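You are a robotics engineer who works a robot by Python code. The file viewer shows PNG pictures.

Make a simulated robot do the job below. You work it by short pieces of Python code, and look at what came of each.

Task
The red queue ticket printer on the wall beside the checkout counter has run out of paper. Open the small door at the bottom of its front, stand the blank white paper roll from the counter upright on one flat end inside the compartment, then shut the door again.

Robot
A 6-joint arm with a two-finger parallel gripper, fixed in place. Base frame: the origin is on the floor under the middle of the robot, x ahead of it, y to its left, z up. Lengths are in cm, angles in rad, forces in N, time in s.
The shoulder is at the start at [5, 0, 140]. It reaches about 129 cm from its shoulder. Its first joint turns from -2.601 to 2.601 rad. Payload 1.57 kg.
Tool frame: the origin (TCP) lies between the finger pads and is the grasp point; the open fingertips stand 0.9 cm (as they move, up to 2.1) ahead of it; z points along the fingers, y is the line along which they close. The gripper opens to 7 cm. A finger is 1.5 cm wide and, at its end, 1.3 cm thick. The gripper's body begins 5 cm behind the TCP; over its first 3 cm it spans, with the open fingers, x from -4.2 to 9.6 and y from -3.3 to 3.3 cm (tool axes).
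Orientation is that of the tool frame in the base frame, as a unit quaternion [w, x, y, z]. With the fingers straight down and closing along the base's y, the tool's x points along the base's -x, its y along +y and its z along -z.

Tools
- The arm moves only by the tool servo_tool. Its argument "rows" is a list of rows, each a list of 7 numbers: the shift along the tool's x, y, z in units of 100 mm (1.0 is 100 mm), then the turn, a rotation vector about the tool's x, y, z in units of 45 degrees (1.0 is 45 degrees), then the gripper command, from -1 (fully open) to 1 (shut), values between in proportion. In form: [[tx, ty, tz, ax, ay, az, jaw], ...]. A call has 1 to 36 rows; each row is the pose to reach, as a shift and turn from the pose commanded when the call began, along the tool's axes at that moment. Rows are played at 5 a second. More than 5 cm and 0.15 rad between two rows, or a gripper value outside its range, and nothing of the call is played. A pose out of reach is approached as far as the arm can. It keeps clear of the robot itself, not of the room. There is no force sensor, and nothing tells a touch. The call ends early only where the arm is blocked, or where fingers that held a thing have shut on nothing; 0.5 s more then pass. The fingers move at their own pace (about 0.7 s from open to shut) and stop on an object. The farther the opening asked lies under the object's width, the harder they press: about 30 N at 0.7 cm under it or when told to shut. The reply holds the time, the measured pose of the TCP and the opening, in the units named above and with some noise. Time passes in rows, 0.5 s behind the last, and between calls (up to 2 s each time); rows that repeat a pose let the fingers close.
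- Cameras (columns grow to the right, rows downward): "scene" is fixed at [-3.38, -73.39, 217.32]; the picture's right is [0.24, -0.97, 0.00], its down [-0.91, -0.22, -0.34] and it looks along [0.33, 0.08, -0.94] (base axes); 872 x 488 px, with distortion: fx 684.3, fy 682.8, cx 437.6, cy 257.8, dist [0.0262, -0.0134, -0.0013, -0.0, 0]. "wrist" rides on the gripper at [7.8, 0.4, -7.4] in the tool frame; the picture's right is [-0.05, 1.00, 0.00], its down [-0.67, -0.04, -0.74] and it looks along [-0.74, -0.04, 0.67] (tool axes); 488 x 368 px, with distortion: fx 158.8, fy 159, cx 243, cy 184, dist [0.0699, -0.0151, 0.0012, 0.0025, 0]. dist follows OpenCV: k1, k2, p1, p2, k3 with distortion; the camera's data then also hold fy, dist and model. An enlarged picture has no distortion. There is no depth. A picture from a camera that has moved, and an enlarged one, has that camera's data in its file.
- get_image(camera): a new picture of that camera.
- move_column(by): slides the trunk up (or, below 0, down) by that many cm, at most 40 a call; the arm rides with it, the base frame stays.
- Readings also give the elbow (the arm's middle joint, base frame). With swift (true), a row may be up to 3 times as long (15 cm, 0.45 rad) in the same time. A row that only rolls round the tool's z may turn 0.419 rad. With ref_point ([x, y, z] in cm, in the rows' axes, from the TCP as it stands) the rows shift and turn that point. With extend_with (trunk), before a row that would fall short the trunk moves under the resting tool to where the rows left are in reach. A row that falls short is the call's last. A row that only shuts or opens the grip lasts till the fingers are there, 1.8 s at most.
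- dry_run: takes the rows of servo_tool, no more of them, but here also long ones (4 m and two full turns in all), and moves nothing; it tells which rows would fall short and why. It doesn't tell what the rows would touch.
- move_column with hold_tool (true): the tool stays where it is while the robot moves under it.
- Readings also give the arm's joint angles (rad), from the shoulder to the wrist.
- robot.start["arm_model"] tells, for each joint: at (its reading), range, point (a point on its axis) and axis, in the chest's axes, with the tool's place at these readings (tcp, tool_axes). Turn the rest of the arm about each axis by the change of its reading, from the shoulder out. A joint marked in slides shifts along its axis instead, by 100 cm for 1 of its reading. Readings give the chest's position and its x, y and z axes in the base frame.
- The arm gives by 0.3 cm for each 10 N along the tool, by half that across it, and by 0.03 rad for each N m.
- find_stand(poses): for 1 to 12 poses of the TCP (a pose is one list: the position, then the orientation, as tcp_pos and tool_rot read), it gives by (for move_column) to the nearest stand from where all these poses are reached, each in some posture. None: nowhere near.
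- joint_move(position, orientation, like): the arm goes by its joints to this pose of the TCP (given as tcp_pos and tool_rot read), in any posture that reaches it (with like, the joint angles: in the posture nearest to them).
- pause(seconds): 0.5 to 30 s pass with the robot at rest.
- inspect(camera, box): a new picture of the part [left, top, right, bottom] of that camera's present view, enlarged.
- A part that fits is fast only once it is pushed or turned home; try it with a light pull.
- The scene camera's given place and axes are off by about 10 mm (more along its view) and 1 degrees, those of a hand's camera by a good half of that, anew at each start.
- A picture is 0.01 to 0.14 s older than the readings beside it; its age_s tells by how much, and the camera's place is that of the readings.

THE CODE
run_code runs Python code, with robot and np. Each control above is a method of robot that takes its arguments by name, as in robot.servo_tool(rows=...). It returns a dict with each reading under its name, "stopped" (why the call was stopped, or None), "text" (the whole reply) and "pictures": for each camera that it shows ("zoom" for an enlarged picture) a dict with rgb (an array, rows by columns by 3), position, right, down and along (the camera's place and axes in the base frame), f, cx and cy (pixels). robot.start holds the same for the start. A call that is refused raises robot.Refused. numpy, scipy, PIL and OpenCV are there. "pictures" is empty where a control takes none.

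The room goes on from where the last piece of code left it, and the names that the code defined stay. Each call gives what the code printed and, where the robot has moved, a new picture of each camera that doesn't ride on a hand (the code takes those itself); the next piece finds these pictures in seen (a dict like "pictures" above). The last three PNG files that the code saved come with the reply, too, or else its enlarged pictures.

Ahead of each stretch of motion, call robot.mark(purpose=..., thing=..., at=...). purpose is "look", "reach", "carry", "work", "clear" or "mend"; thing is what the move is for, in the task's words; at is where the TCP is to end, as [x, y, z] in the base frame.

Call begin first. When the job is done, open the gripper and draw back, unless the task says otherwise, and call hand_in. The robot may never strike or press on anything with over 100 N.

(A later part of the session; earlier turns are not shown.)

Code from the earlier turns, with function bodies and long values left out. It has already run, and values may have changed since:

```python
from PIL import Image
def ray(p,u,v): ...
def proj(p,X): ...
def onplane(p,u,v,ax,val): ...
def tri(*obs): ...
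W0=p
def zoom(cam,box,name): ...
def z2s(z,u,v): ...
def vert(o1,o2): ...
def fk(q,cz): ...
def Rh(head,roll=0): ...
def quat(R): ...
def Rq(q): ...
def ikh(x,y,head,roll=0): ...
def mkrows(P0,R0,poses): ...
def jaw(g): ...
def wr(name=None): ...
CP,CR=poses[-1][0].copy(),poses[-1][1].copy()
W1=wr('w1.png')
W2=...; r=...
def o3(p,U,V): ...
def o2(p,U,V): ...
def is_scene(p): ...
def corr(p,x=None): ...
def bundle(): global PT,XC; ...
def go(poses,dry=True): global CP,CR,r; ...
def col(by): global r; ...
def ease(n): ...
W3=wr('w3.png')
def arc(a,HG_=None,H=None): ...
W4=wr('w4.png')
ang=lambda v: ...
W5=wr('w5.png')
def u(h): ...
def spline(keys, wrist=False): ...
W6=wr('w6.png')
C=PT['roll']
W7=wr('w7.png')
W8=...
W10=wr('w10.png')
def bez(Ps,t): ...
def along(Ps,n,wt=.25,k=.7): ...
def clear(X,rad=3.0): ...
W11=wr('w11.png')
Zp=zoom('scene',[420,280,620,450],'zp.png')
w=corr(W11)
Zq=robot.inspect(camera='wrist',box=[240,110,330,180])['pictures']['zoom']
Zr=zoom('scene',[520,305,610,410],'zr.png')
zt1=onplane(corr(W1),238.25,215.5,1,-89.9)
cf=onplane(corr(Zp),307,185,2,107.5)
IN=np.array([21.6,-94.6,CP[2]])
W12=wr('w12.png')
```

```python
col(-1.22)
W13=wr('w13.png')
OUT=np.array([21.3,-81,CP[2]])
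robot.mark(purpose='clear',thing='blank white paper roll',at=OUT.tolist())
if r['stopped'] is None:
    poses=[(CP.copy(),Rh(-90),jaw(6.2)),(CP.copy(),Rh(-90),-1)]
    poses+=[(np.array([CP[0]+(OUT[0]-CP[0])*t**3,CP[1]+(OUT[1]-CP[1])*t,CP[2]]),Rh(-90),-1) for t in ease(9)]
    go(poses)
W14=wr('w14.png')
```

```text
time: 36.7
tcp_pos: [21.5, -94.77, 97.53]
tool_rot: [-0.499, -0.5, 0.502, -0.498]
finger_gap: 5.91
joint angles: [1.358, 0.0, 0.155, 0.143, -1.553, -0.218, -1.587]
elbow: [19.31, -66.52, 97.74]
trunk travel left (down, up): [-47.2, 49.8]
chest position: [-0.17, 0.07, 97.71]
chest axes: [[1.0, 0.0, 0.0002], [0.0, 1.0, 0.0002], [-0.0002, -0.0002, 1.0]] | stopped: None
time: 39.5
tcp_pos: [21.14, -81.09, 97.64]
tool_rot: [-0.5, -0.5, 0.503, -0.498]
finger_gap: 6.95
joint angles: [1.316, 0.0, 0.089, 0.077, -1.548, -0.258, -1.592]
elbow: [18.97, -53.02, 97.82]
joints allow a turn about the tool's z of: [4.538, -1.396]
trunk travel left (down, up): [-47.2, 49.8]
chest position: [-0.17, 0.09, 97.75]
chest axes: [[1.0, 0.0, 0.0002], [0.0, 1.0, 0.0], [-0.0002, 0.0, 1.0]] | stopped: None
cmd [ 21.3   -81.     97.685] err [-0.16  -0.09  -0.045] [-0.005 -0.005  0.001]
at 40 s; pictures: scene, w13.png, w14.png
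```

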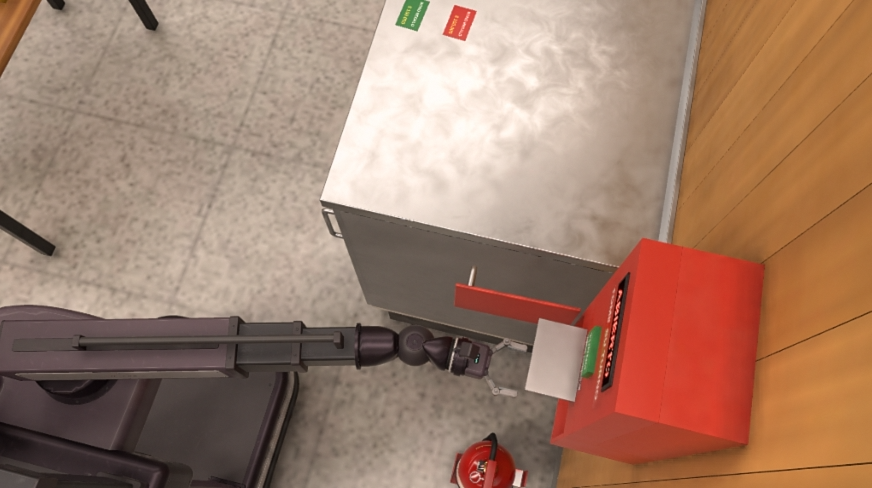

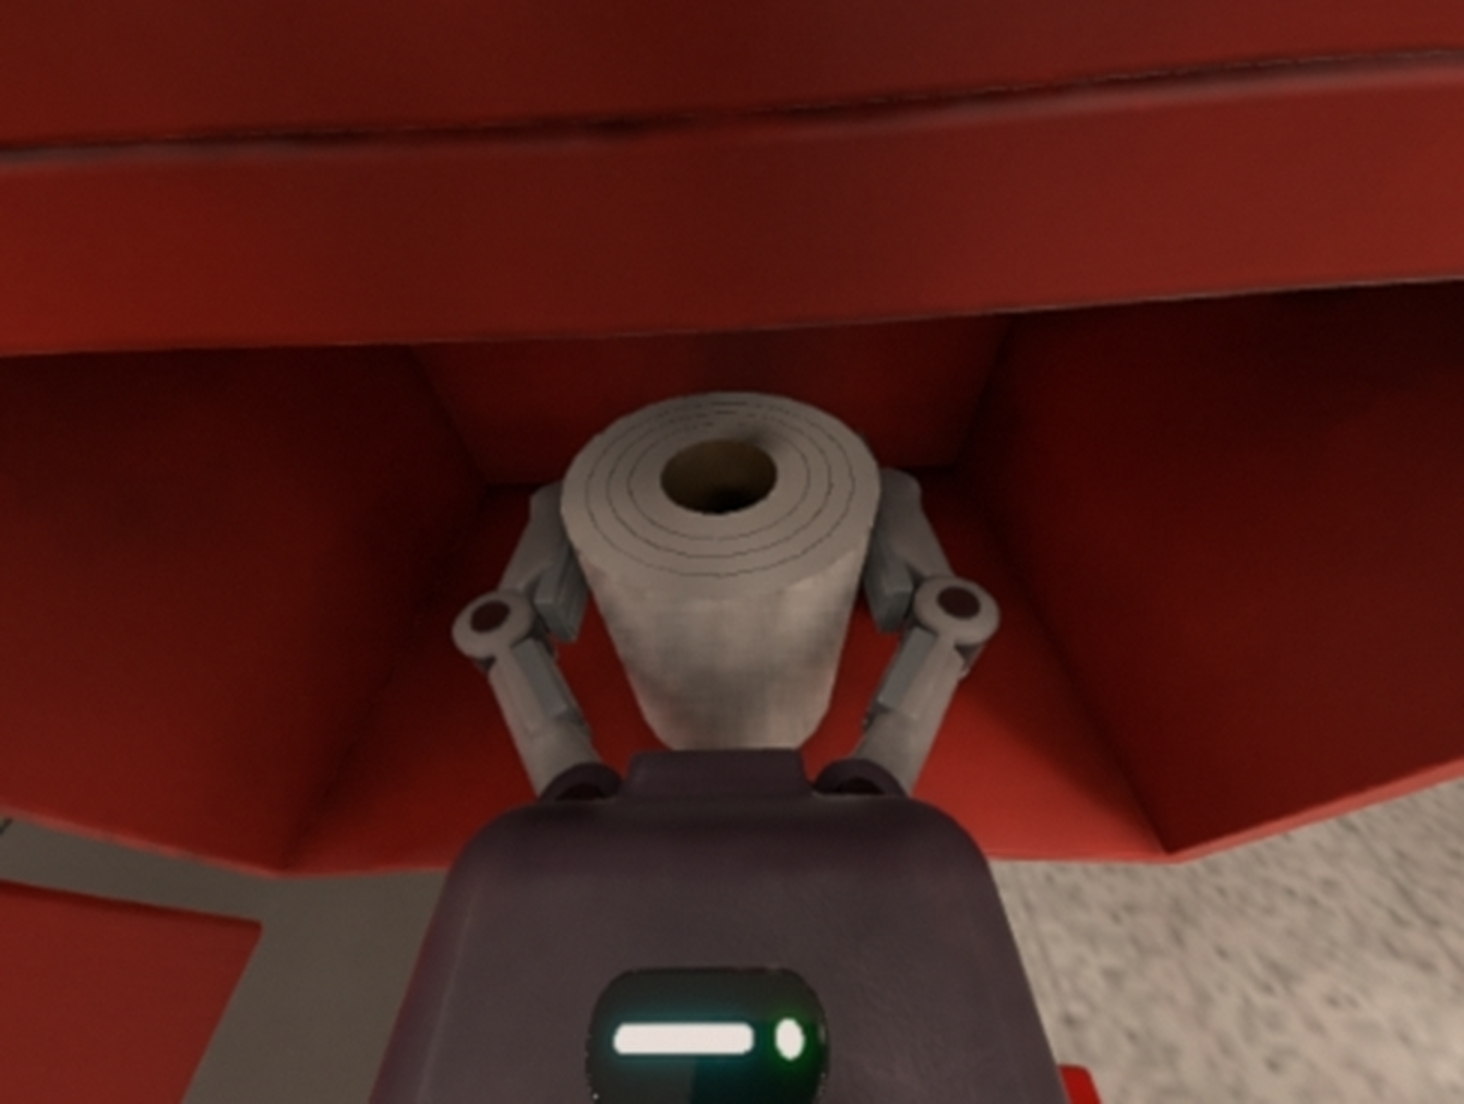

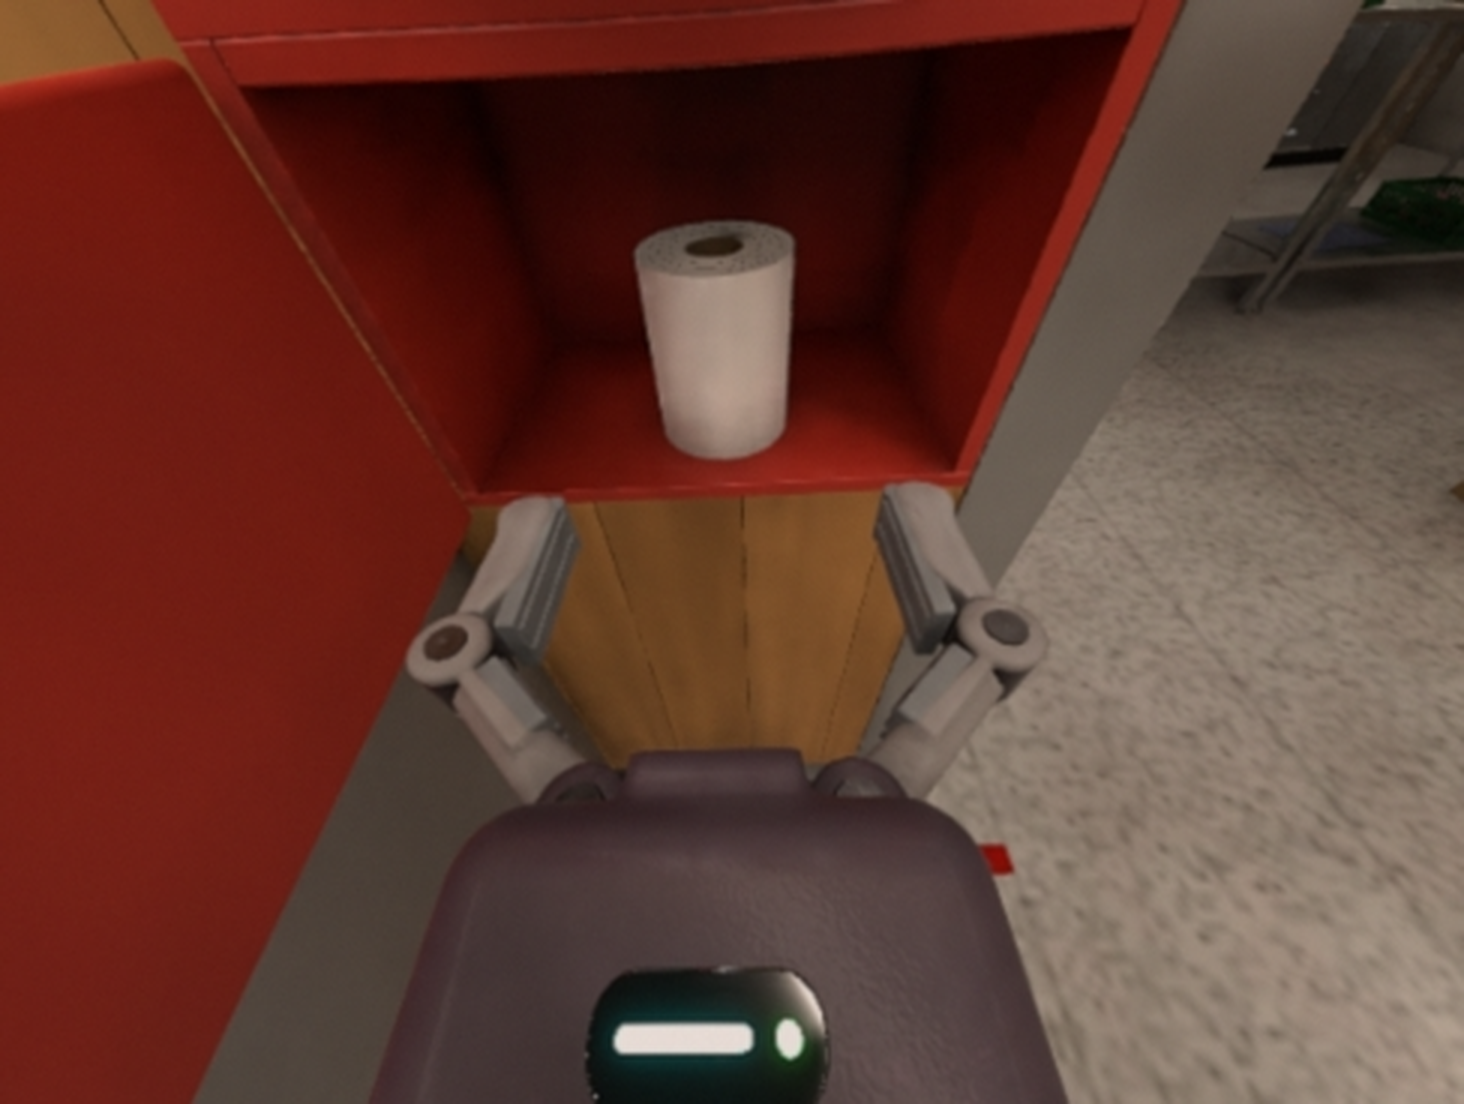

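```python
print('roll top',onplane(*o3(corr(W14),714,246),2,99.7),'front foot',onplane(*o3(corr(W14),725,459),2,92.1))
HOPEN=np.array([36.38,-69.58,CP[2]]);PH=HOPEN-4.2*u(-150)
X=along([(CP[0],CP[1],-90),(21.3,-63,-94),(24,-56,-120),(46,-59,-140),(PH[0]+3.4,PH[1]+2.2,-150),(PH[0],PH[1],-150)],20,k=.6)
for x,c in zip(X,clear(X,1.0)): print(x,round(c,1),np.array(ikh(*x))[[0,2,5]])
gs=np.interp(np.arange(20),[0,7],[6.6,3.2])
poses=[(np.array([x[0],x[1],CP[2]]),Rh(x[2]),jaw(g)) for x,g in zip(X,gs)]
def clear2(X,gs):
    obs=[(np.array([31.7,y,0]),.5) for y in np.linspace(-67.6,-89,20)]+[(np.array([36.3,-69.65,0]),.6)]
    return np.array([min(np.linalg.norm(np.array([x[0],x[1],0])+a*u(x[2])+sg*(g/2+b)*u(x[2]+90)-o)-ro-.7 for a,b in((1.3,.65),(0,.65),(-2,1.1)) for sg in(1,-1) for o,ro in obs) for x,g in zip(X,gs)])
print(clear2(X,gs))
if clear2(X,gs).min()>1.8 and clear(X,1.0)[:12].min()>2 and min(ikh(*x)[2] for x in X)>.005:
    robot.mark(purpose='reach',thing='handle of the small door',at=HOPEN.tolist())
    go(poses)
    W15=wr('w15.png');Zt=zoom('scene',[400,220,620,400],'zt.png')
```

```text
roll top [ 21.421 -93.754  99.7  ] front foot [ 21.431 -91.477  92.1  ]
[ 21.304 -79.944 -90.269] 5.1 [ 1.31   0.077 -0.265]
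[ 21.325 -78.538 -90.737] 5.1 [ 1.301  0.071 -0.282]
[ 21.384 -76.826 -91.489] 5.0 [ 1.289  0.063 -0.308]
[ 21.514 -74.853 -92.63 ] 4.8 [ 1.272  0.054 -0.345]
[ 21.766 -72.674 -94.279] 4.5 [ 1.248  0.045 -0.398]
[ 22.214 -70.359 -96.566] 3.9 [ 1.214  0.037 -0.471]
[ 22.954 -68.006 -99.613] 3.2 [ 1.17   0.03  -0.568]
[  24.087  -65.756 -103.478] 3.2 [ 1.114  0.025 -0.692]
[  25.668  -63.788 -108.078] 2.3 [ 1.05   0.026 -0.836]
[  27.66   -62.259 -113.16 ] 2.2 [ 0.985  0.031 -0.99 ]
[  29.932  -61.241 -118.409] 3.1 [ 0.926  0.041 -1.141]
[  32.332  -60.719 -123.59 ] 4.5 [ 0.877  0.054 -1.28 ]
[  34.724  -60.641 -128.578] 5.2 [ 0.84   0.069 -1.404]
[  36.996  -60.958 -133.322] 5.4 [ 0.815  0.086 -1.512]
[  39.033  -61.643 -137.812] 5.8 [ 0.799  0.103 -1.606]
[  40.683  -62.7   -142.033] 6.2 [ 0.795  0.119 -1.684]
[  41.662  -64.134 -145.834] 6.4 [ 0.801  0.134 -1.744]
[  41.601  -65.685 -148.545] 5.5 [ 0.818  0.144 -1.775]
[  40.838  -66.819 -149.737] 4.2 [ 0.836  0.147 -1.777]
[  40.017  -67.48  -150.   ] 3.2 [ 0.85   0.147 -1.768]
[4.791 4.992 5.175 5.23  5.166 4.893 4.414 4.316 3.489 2.898 2.965 3.691
 4.832 5.067 5.075 5.153 4.973 4.238 3.255 2.441]
time: 44.0
tcp_pos: [39.71, -67.62, 97.6]
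tool_rot: [-0.683, -0.184, 0.683, -0.181]
finger_gap: 3.17
joint angles: [0.853, 0.0, 0.152, 0.141, -1.569, -1.763, -1.574]
elbow: [49.42, -51.03, 97.74]
joints allow a turn about the tool's z of: [4.538, -1.396]
trunk travel left (down, up): [-47.2, 49.8]
chest position: [-0.15, 0.09, 97.66]
chest axes: [[1.0, 0.0, 0.0], [0.0, 1.0, 0.0], [0.0, 0.0, 1.0]] | stopped: None
cmd [ 40.017 -67.48   97.685] err [-0.307 -0.14  -0.085] [-0.001 -0.001 -0.004]
at 44 s; pictures: scene, w15.png, zt.png
```

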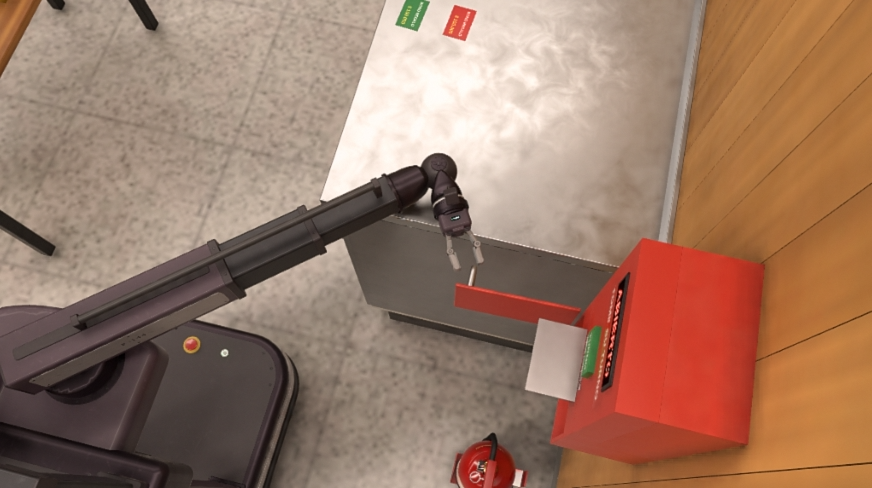

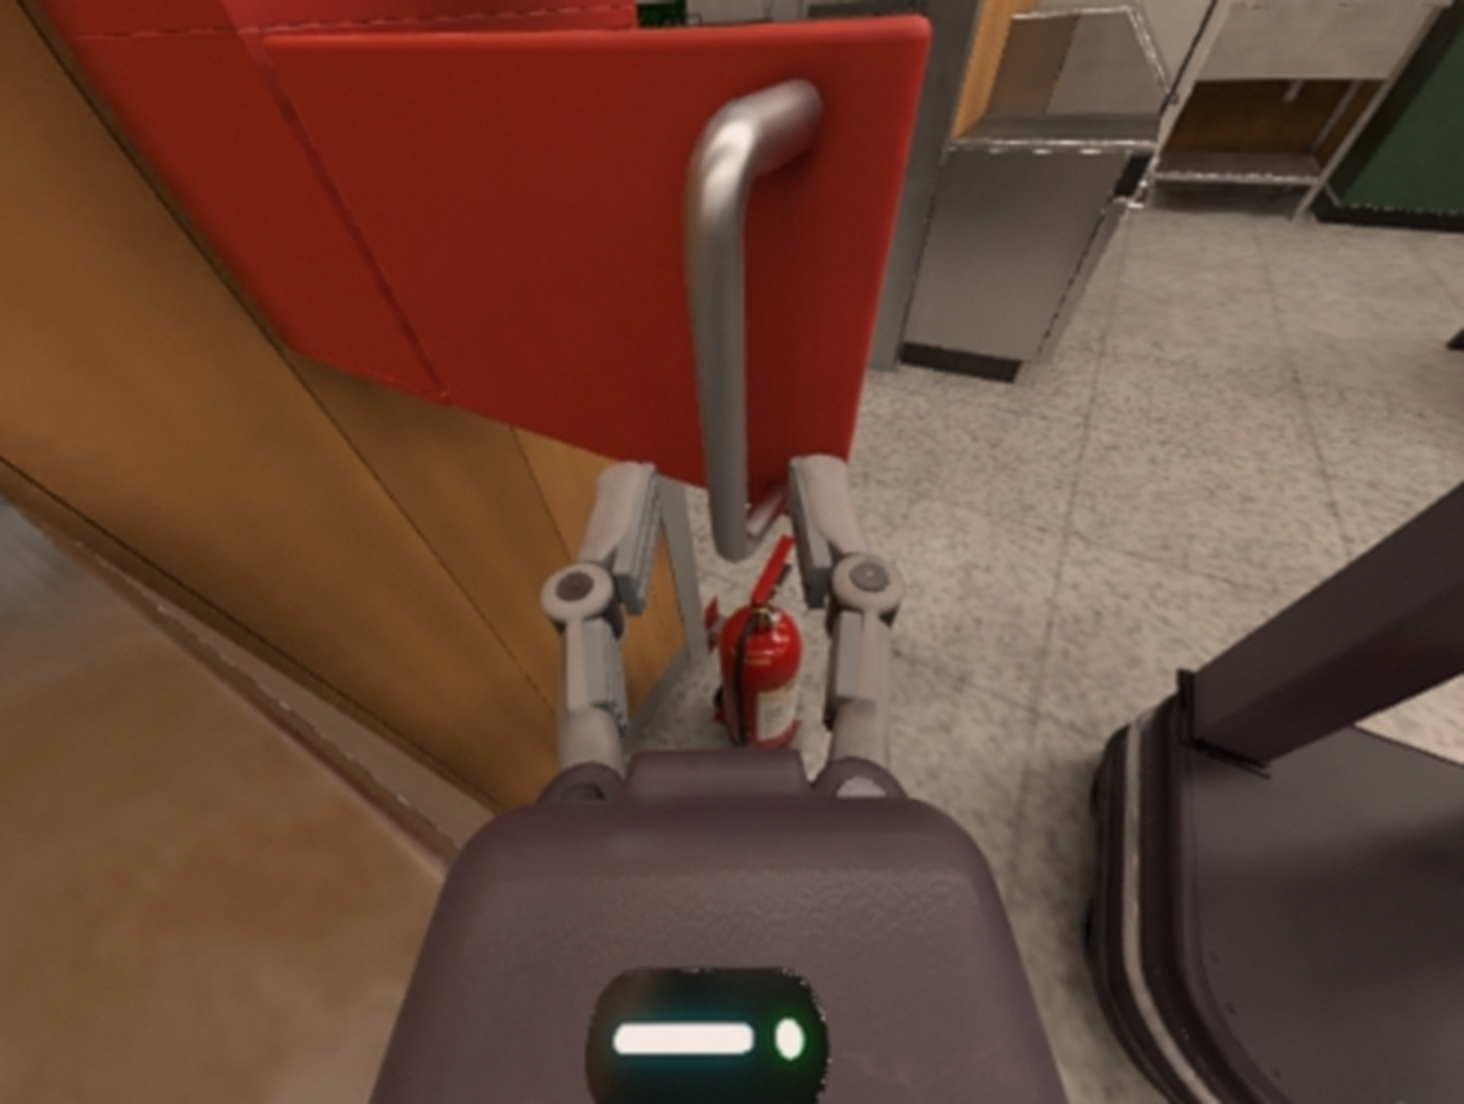

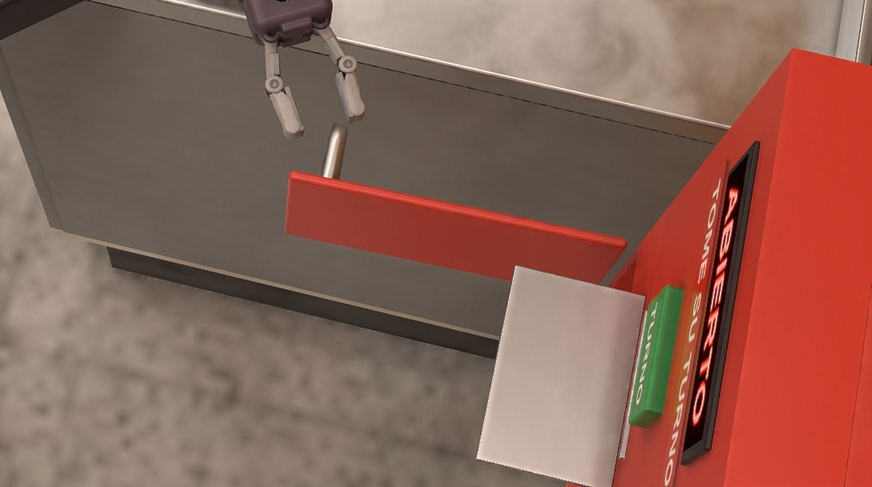

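```python
HOPEN=np.array([36.48,-69.56,CP[2]])
go([(CP+(HOPEN-CP)*t,Rh(-150),jaw(3.2-.5*t)) for t in ease(4)]+[(HOPEN,Rh(-150),jaw(.45))])
W16=wr()
if 0.9<r['finger_gap']<1.4:
    robot.mark(purpose='work',thing='small door (shut it)',at=arc(0).tolist())
    d0=HOPEN-arc(88)
    go([(arc(88*(1-t))+d0*(1-t),Rh(-150+58*t),jaw(.45)) for t in ease(24)])
W17=wr('w17.png');Zu=zoom('scene',[460,370,600,450],'zu.png');Zv=zoom('scene',[520,260,680,420],'zv.png')
```

```text
time: 46.4
tcp_pos: [36.4, -69.57, 97.71]
tool_rot: [0.683, 0.183, -0.683, 0.183]
finger_gap: 1.13
joint angles: [0.904, 0.0, 0.148, 0.138, -1.571, -1.714, -1.571]
elbow: [46.4, -52.33, 97.81]
joints allow a turn about the tool's z of: [4.538, -1.396]
trunk travel left (down, up): [-47.2, 49.8]
chest position: [-0.17, 0.07, 97.66]
chest axes: [[1.0, 0.0, 0.0002], [0.0, 1.0, 0.0002], [-0.0002, -0.0002, 1.0]] | stopped: None
cmd [ 36.48  -69.56   97.685] err [-0.08  -0.01   0.025] [-0.  0.  0.]
time: 51.6
tcp_pos: [13.44, -85.23, 97.66]
tool_rot: [-0.506, -0.493, 0.508, -0.492]
finger_gap: 1.13
joint angles: [1.435, 0.0, 0.101, 0.091, -1.557, -0.166, -1.583]
elbow: [12.65, -56.85, 97.74]
joints allow a turn about the tool's z of: [4.538, -1.396]
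trunk travel left (down, up): [-47.2, 49.8]
chest position: [-0.16, 0.09, 97.68]
chest axes: [[1.0, 0.0, 0.0001], [0.0, 1.0, 0.0], [-0.0001, 0.0, 1.0]] | stopped: None
cmd [ 13.5   -84.92   97.685] err [-0.06  -0.31  -0.025] [ 0.006 -0.003  0.001]
at 52 s; pictures: scene, w17.png, zu.png, zv.png
```

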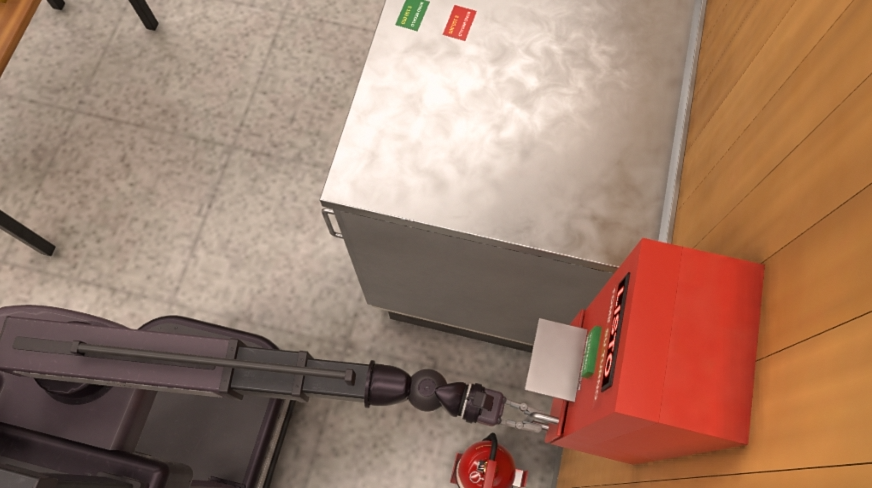

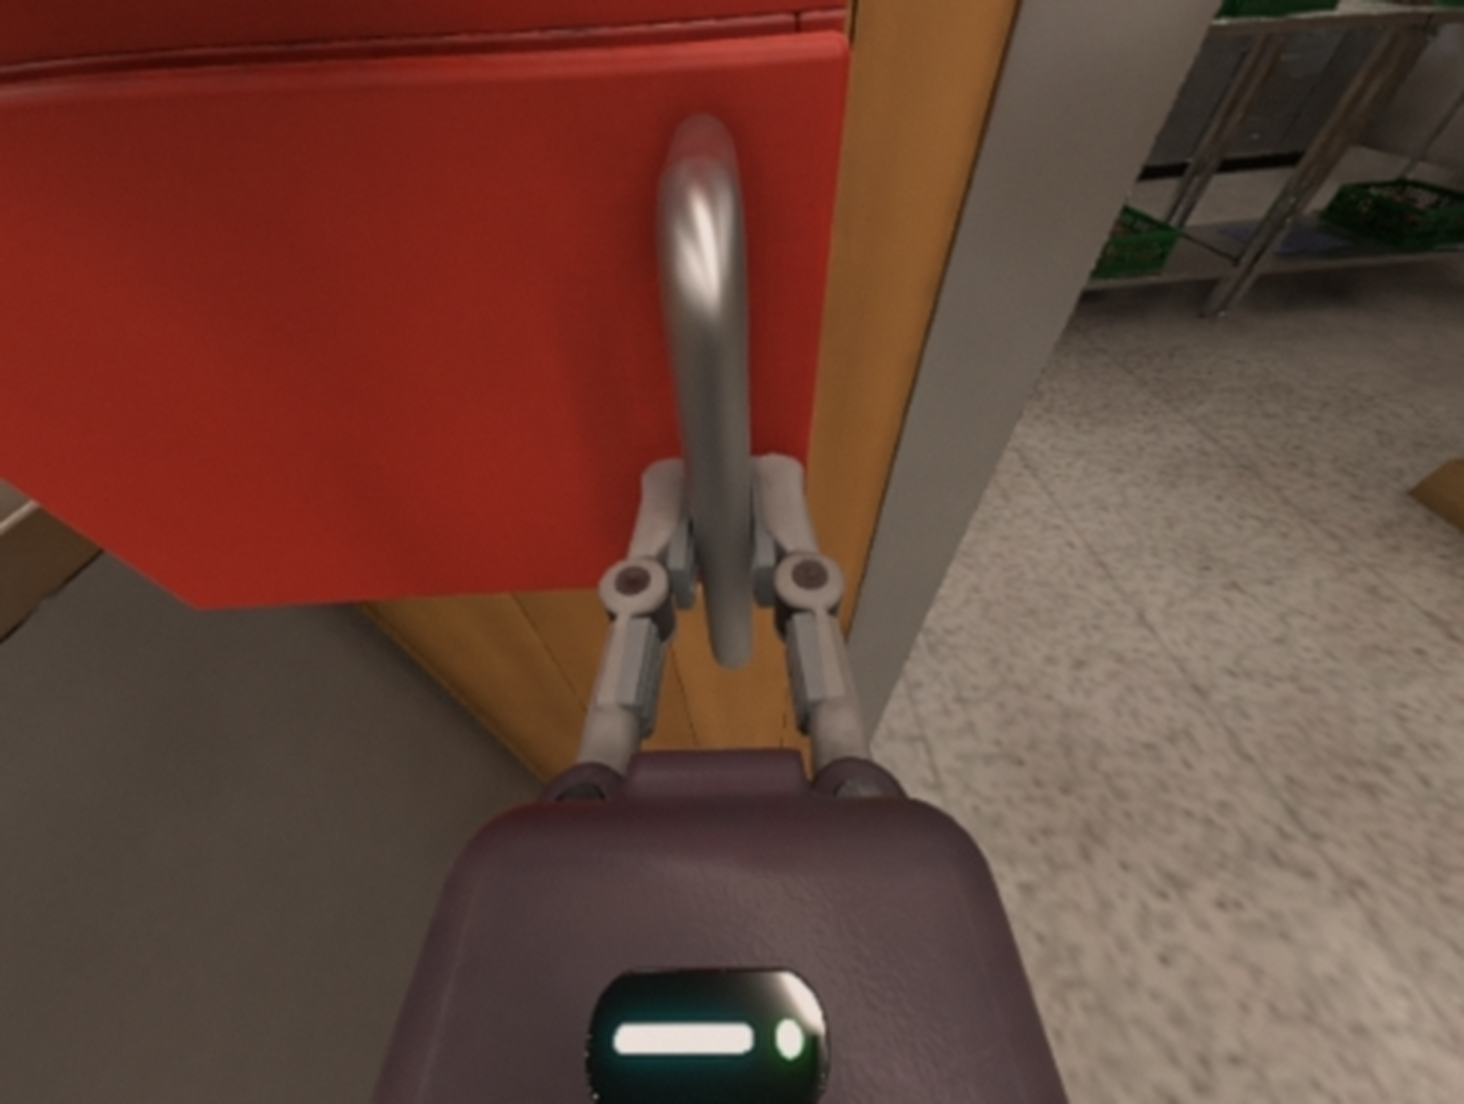

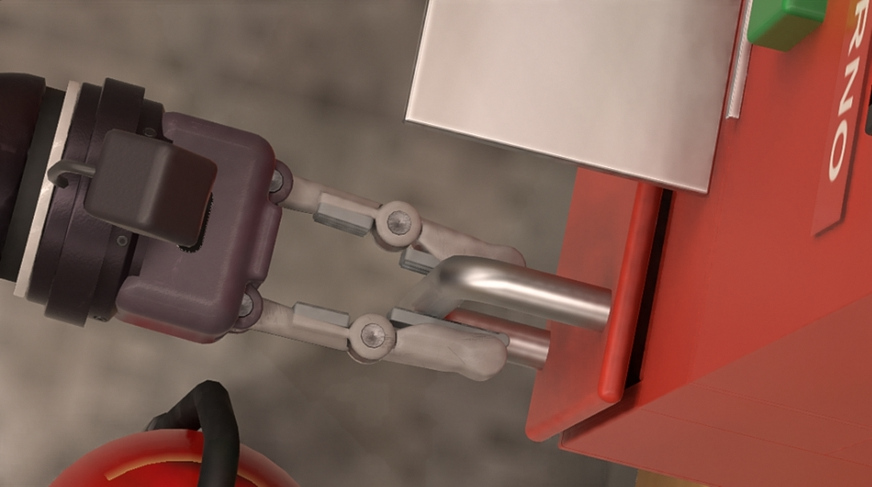

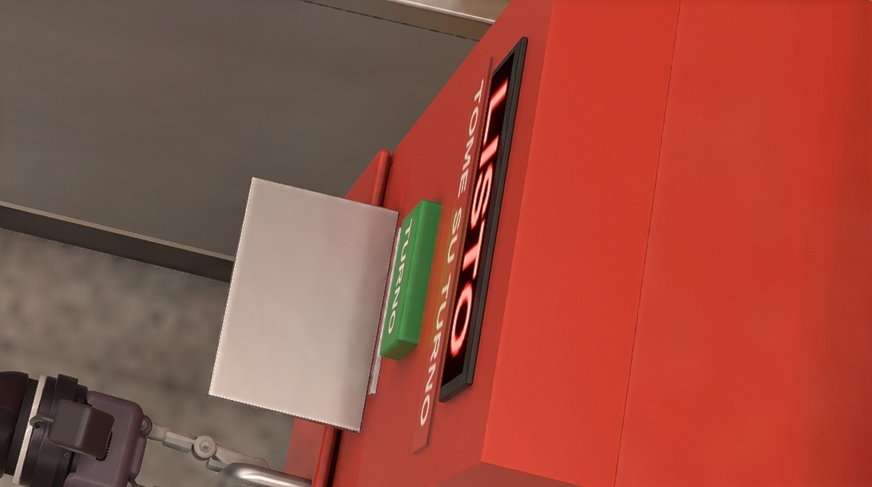

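```python
E=CP+[-.07,-.38,0]
robot.mark(purpose='work',thing='small door (press it home)',at=E.tolist())
go([(E,Rh(-92),jaw(.45))])
Zw=zoom('scene',[460,370,600,450],'zw.png')
B=CP-13*u(-92)
robot.mark(purpose='clear',thing='handle of the small door',at=B.tolist())
go([(CP.copy(),Rh(-92),jaw(3.0))]+[(CP+(B-CP)*t,Rh(-92),jaw(min(7,3.3+6*t))) for t in ease(8)])
Zx=zoom('scene',[520,380,600,460],'zx.png');Zy=zoom('scene',[480,260,680,460],'zy.png')
```

```text
time: 52.1
tcp_pos: [13.49, -85.34, 97.59]
tool_rot: [-0.507, -0.493, 0.508, -0.493]
finger_gap: 1.13
joint angles: [1.436, 0.0, 0.101, 0.093, -1.555, -0.162, -1.585]
elbow: [12.57, -57.0, 97.69]
joints allow a turn about the tool's z of: [4.538, -1.396]
trunk travel left (down, up): [-47.2, 49.8]
chest position: [-0.14, 0.11, 97.67]
chest axes: [[1.0, 0.0, -0.0001], [0.0, 1.0, -0.0003], [0.0001, 0.0003, 1.0]] | stopped: None
cmd [ 13.43  -85.3    97.685] err [ 0.06  -0.04  -0.095] [ 0.006 -0.001  0.001]
time: 55.2
tcp_pos: [13.73, -72.34, 97.67]
tool_rot: [-0.507, -0.492, 0.51, -0.491]
finger_gap: 6.97
joint angles: [1.398, 0.0, 0.037, 0.028, -1.557, -0.208, -1.583]
elbow: [12.5, -43.95, 97.65]
joints allow a turn about the tool's z of: [4.538, -1.396]
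trunk travel left (down, up): [-47.2, 49.8]
chest position: [-0.18, 0.09, 97.67]
chest axes: [[1.0, 0.0, 0.0003], [0.0, 1.0, 0.0], [-0.0003, 0.0, 1.0]] | stopped: None
cmd [ 13.884 -72.308  97.685] err [-0.154 -0.032 -0.015] [ 0.001 -0.004  0.002]
at 55 s; pictures: scene, zw.png, zx.png, zy.png
```

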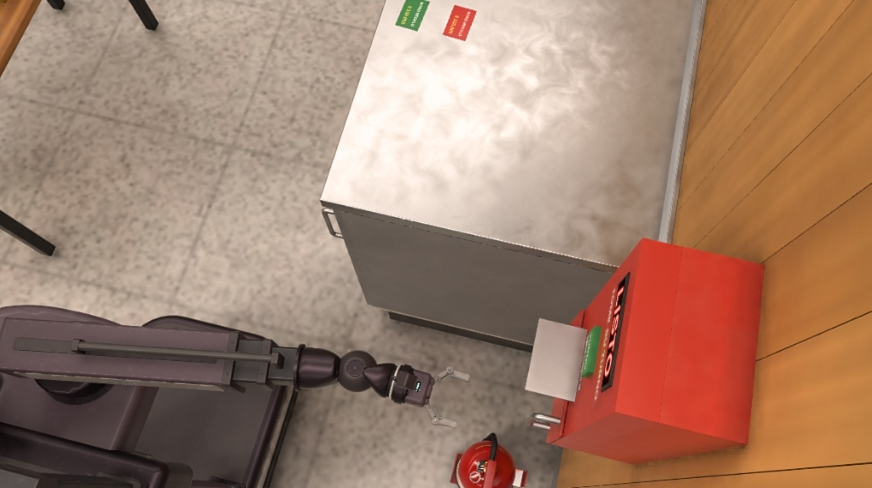

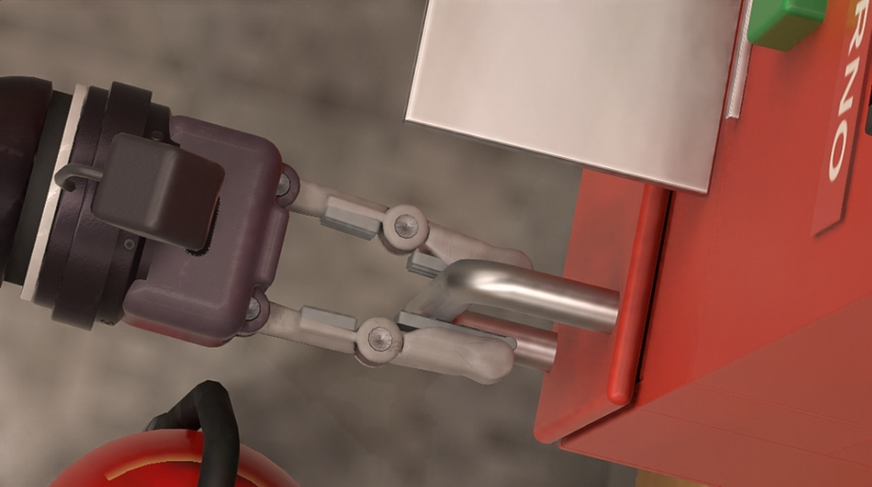

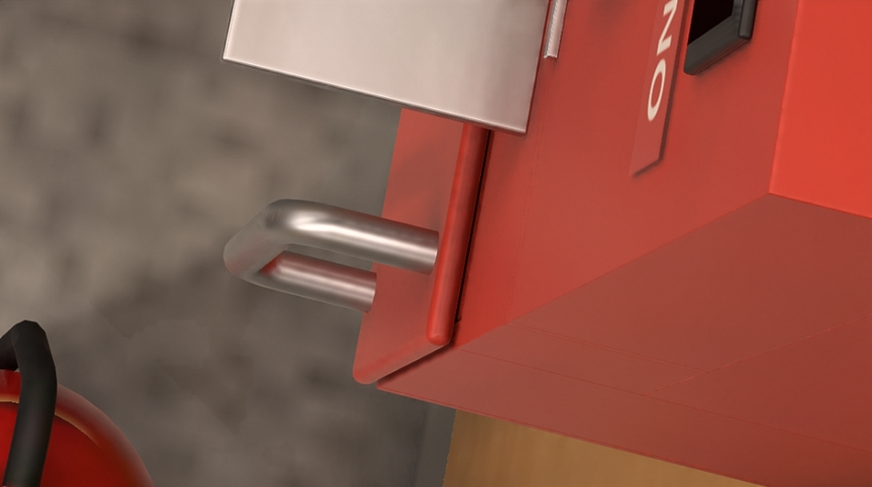

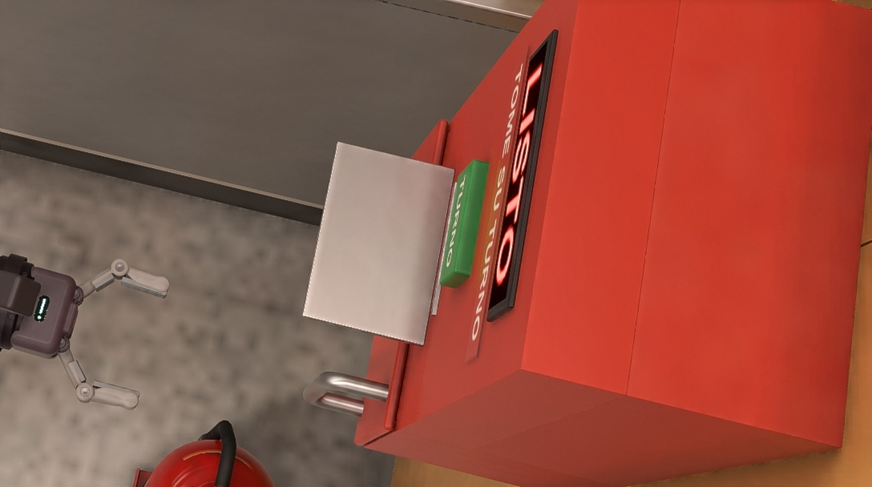

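Request:
hand_in()

```text
Handed in.
```

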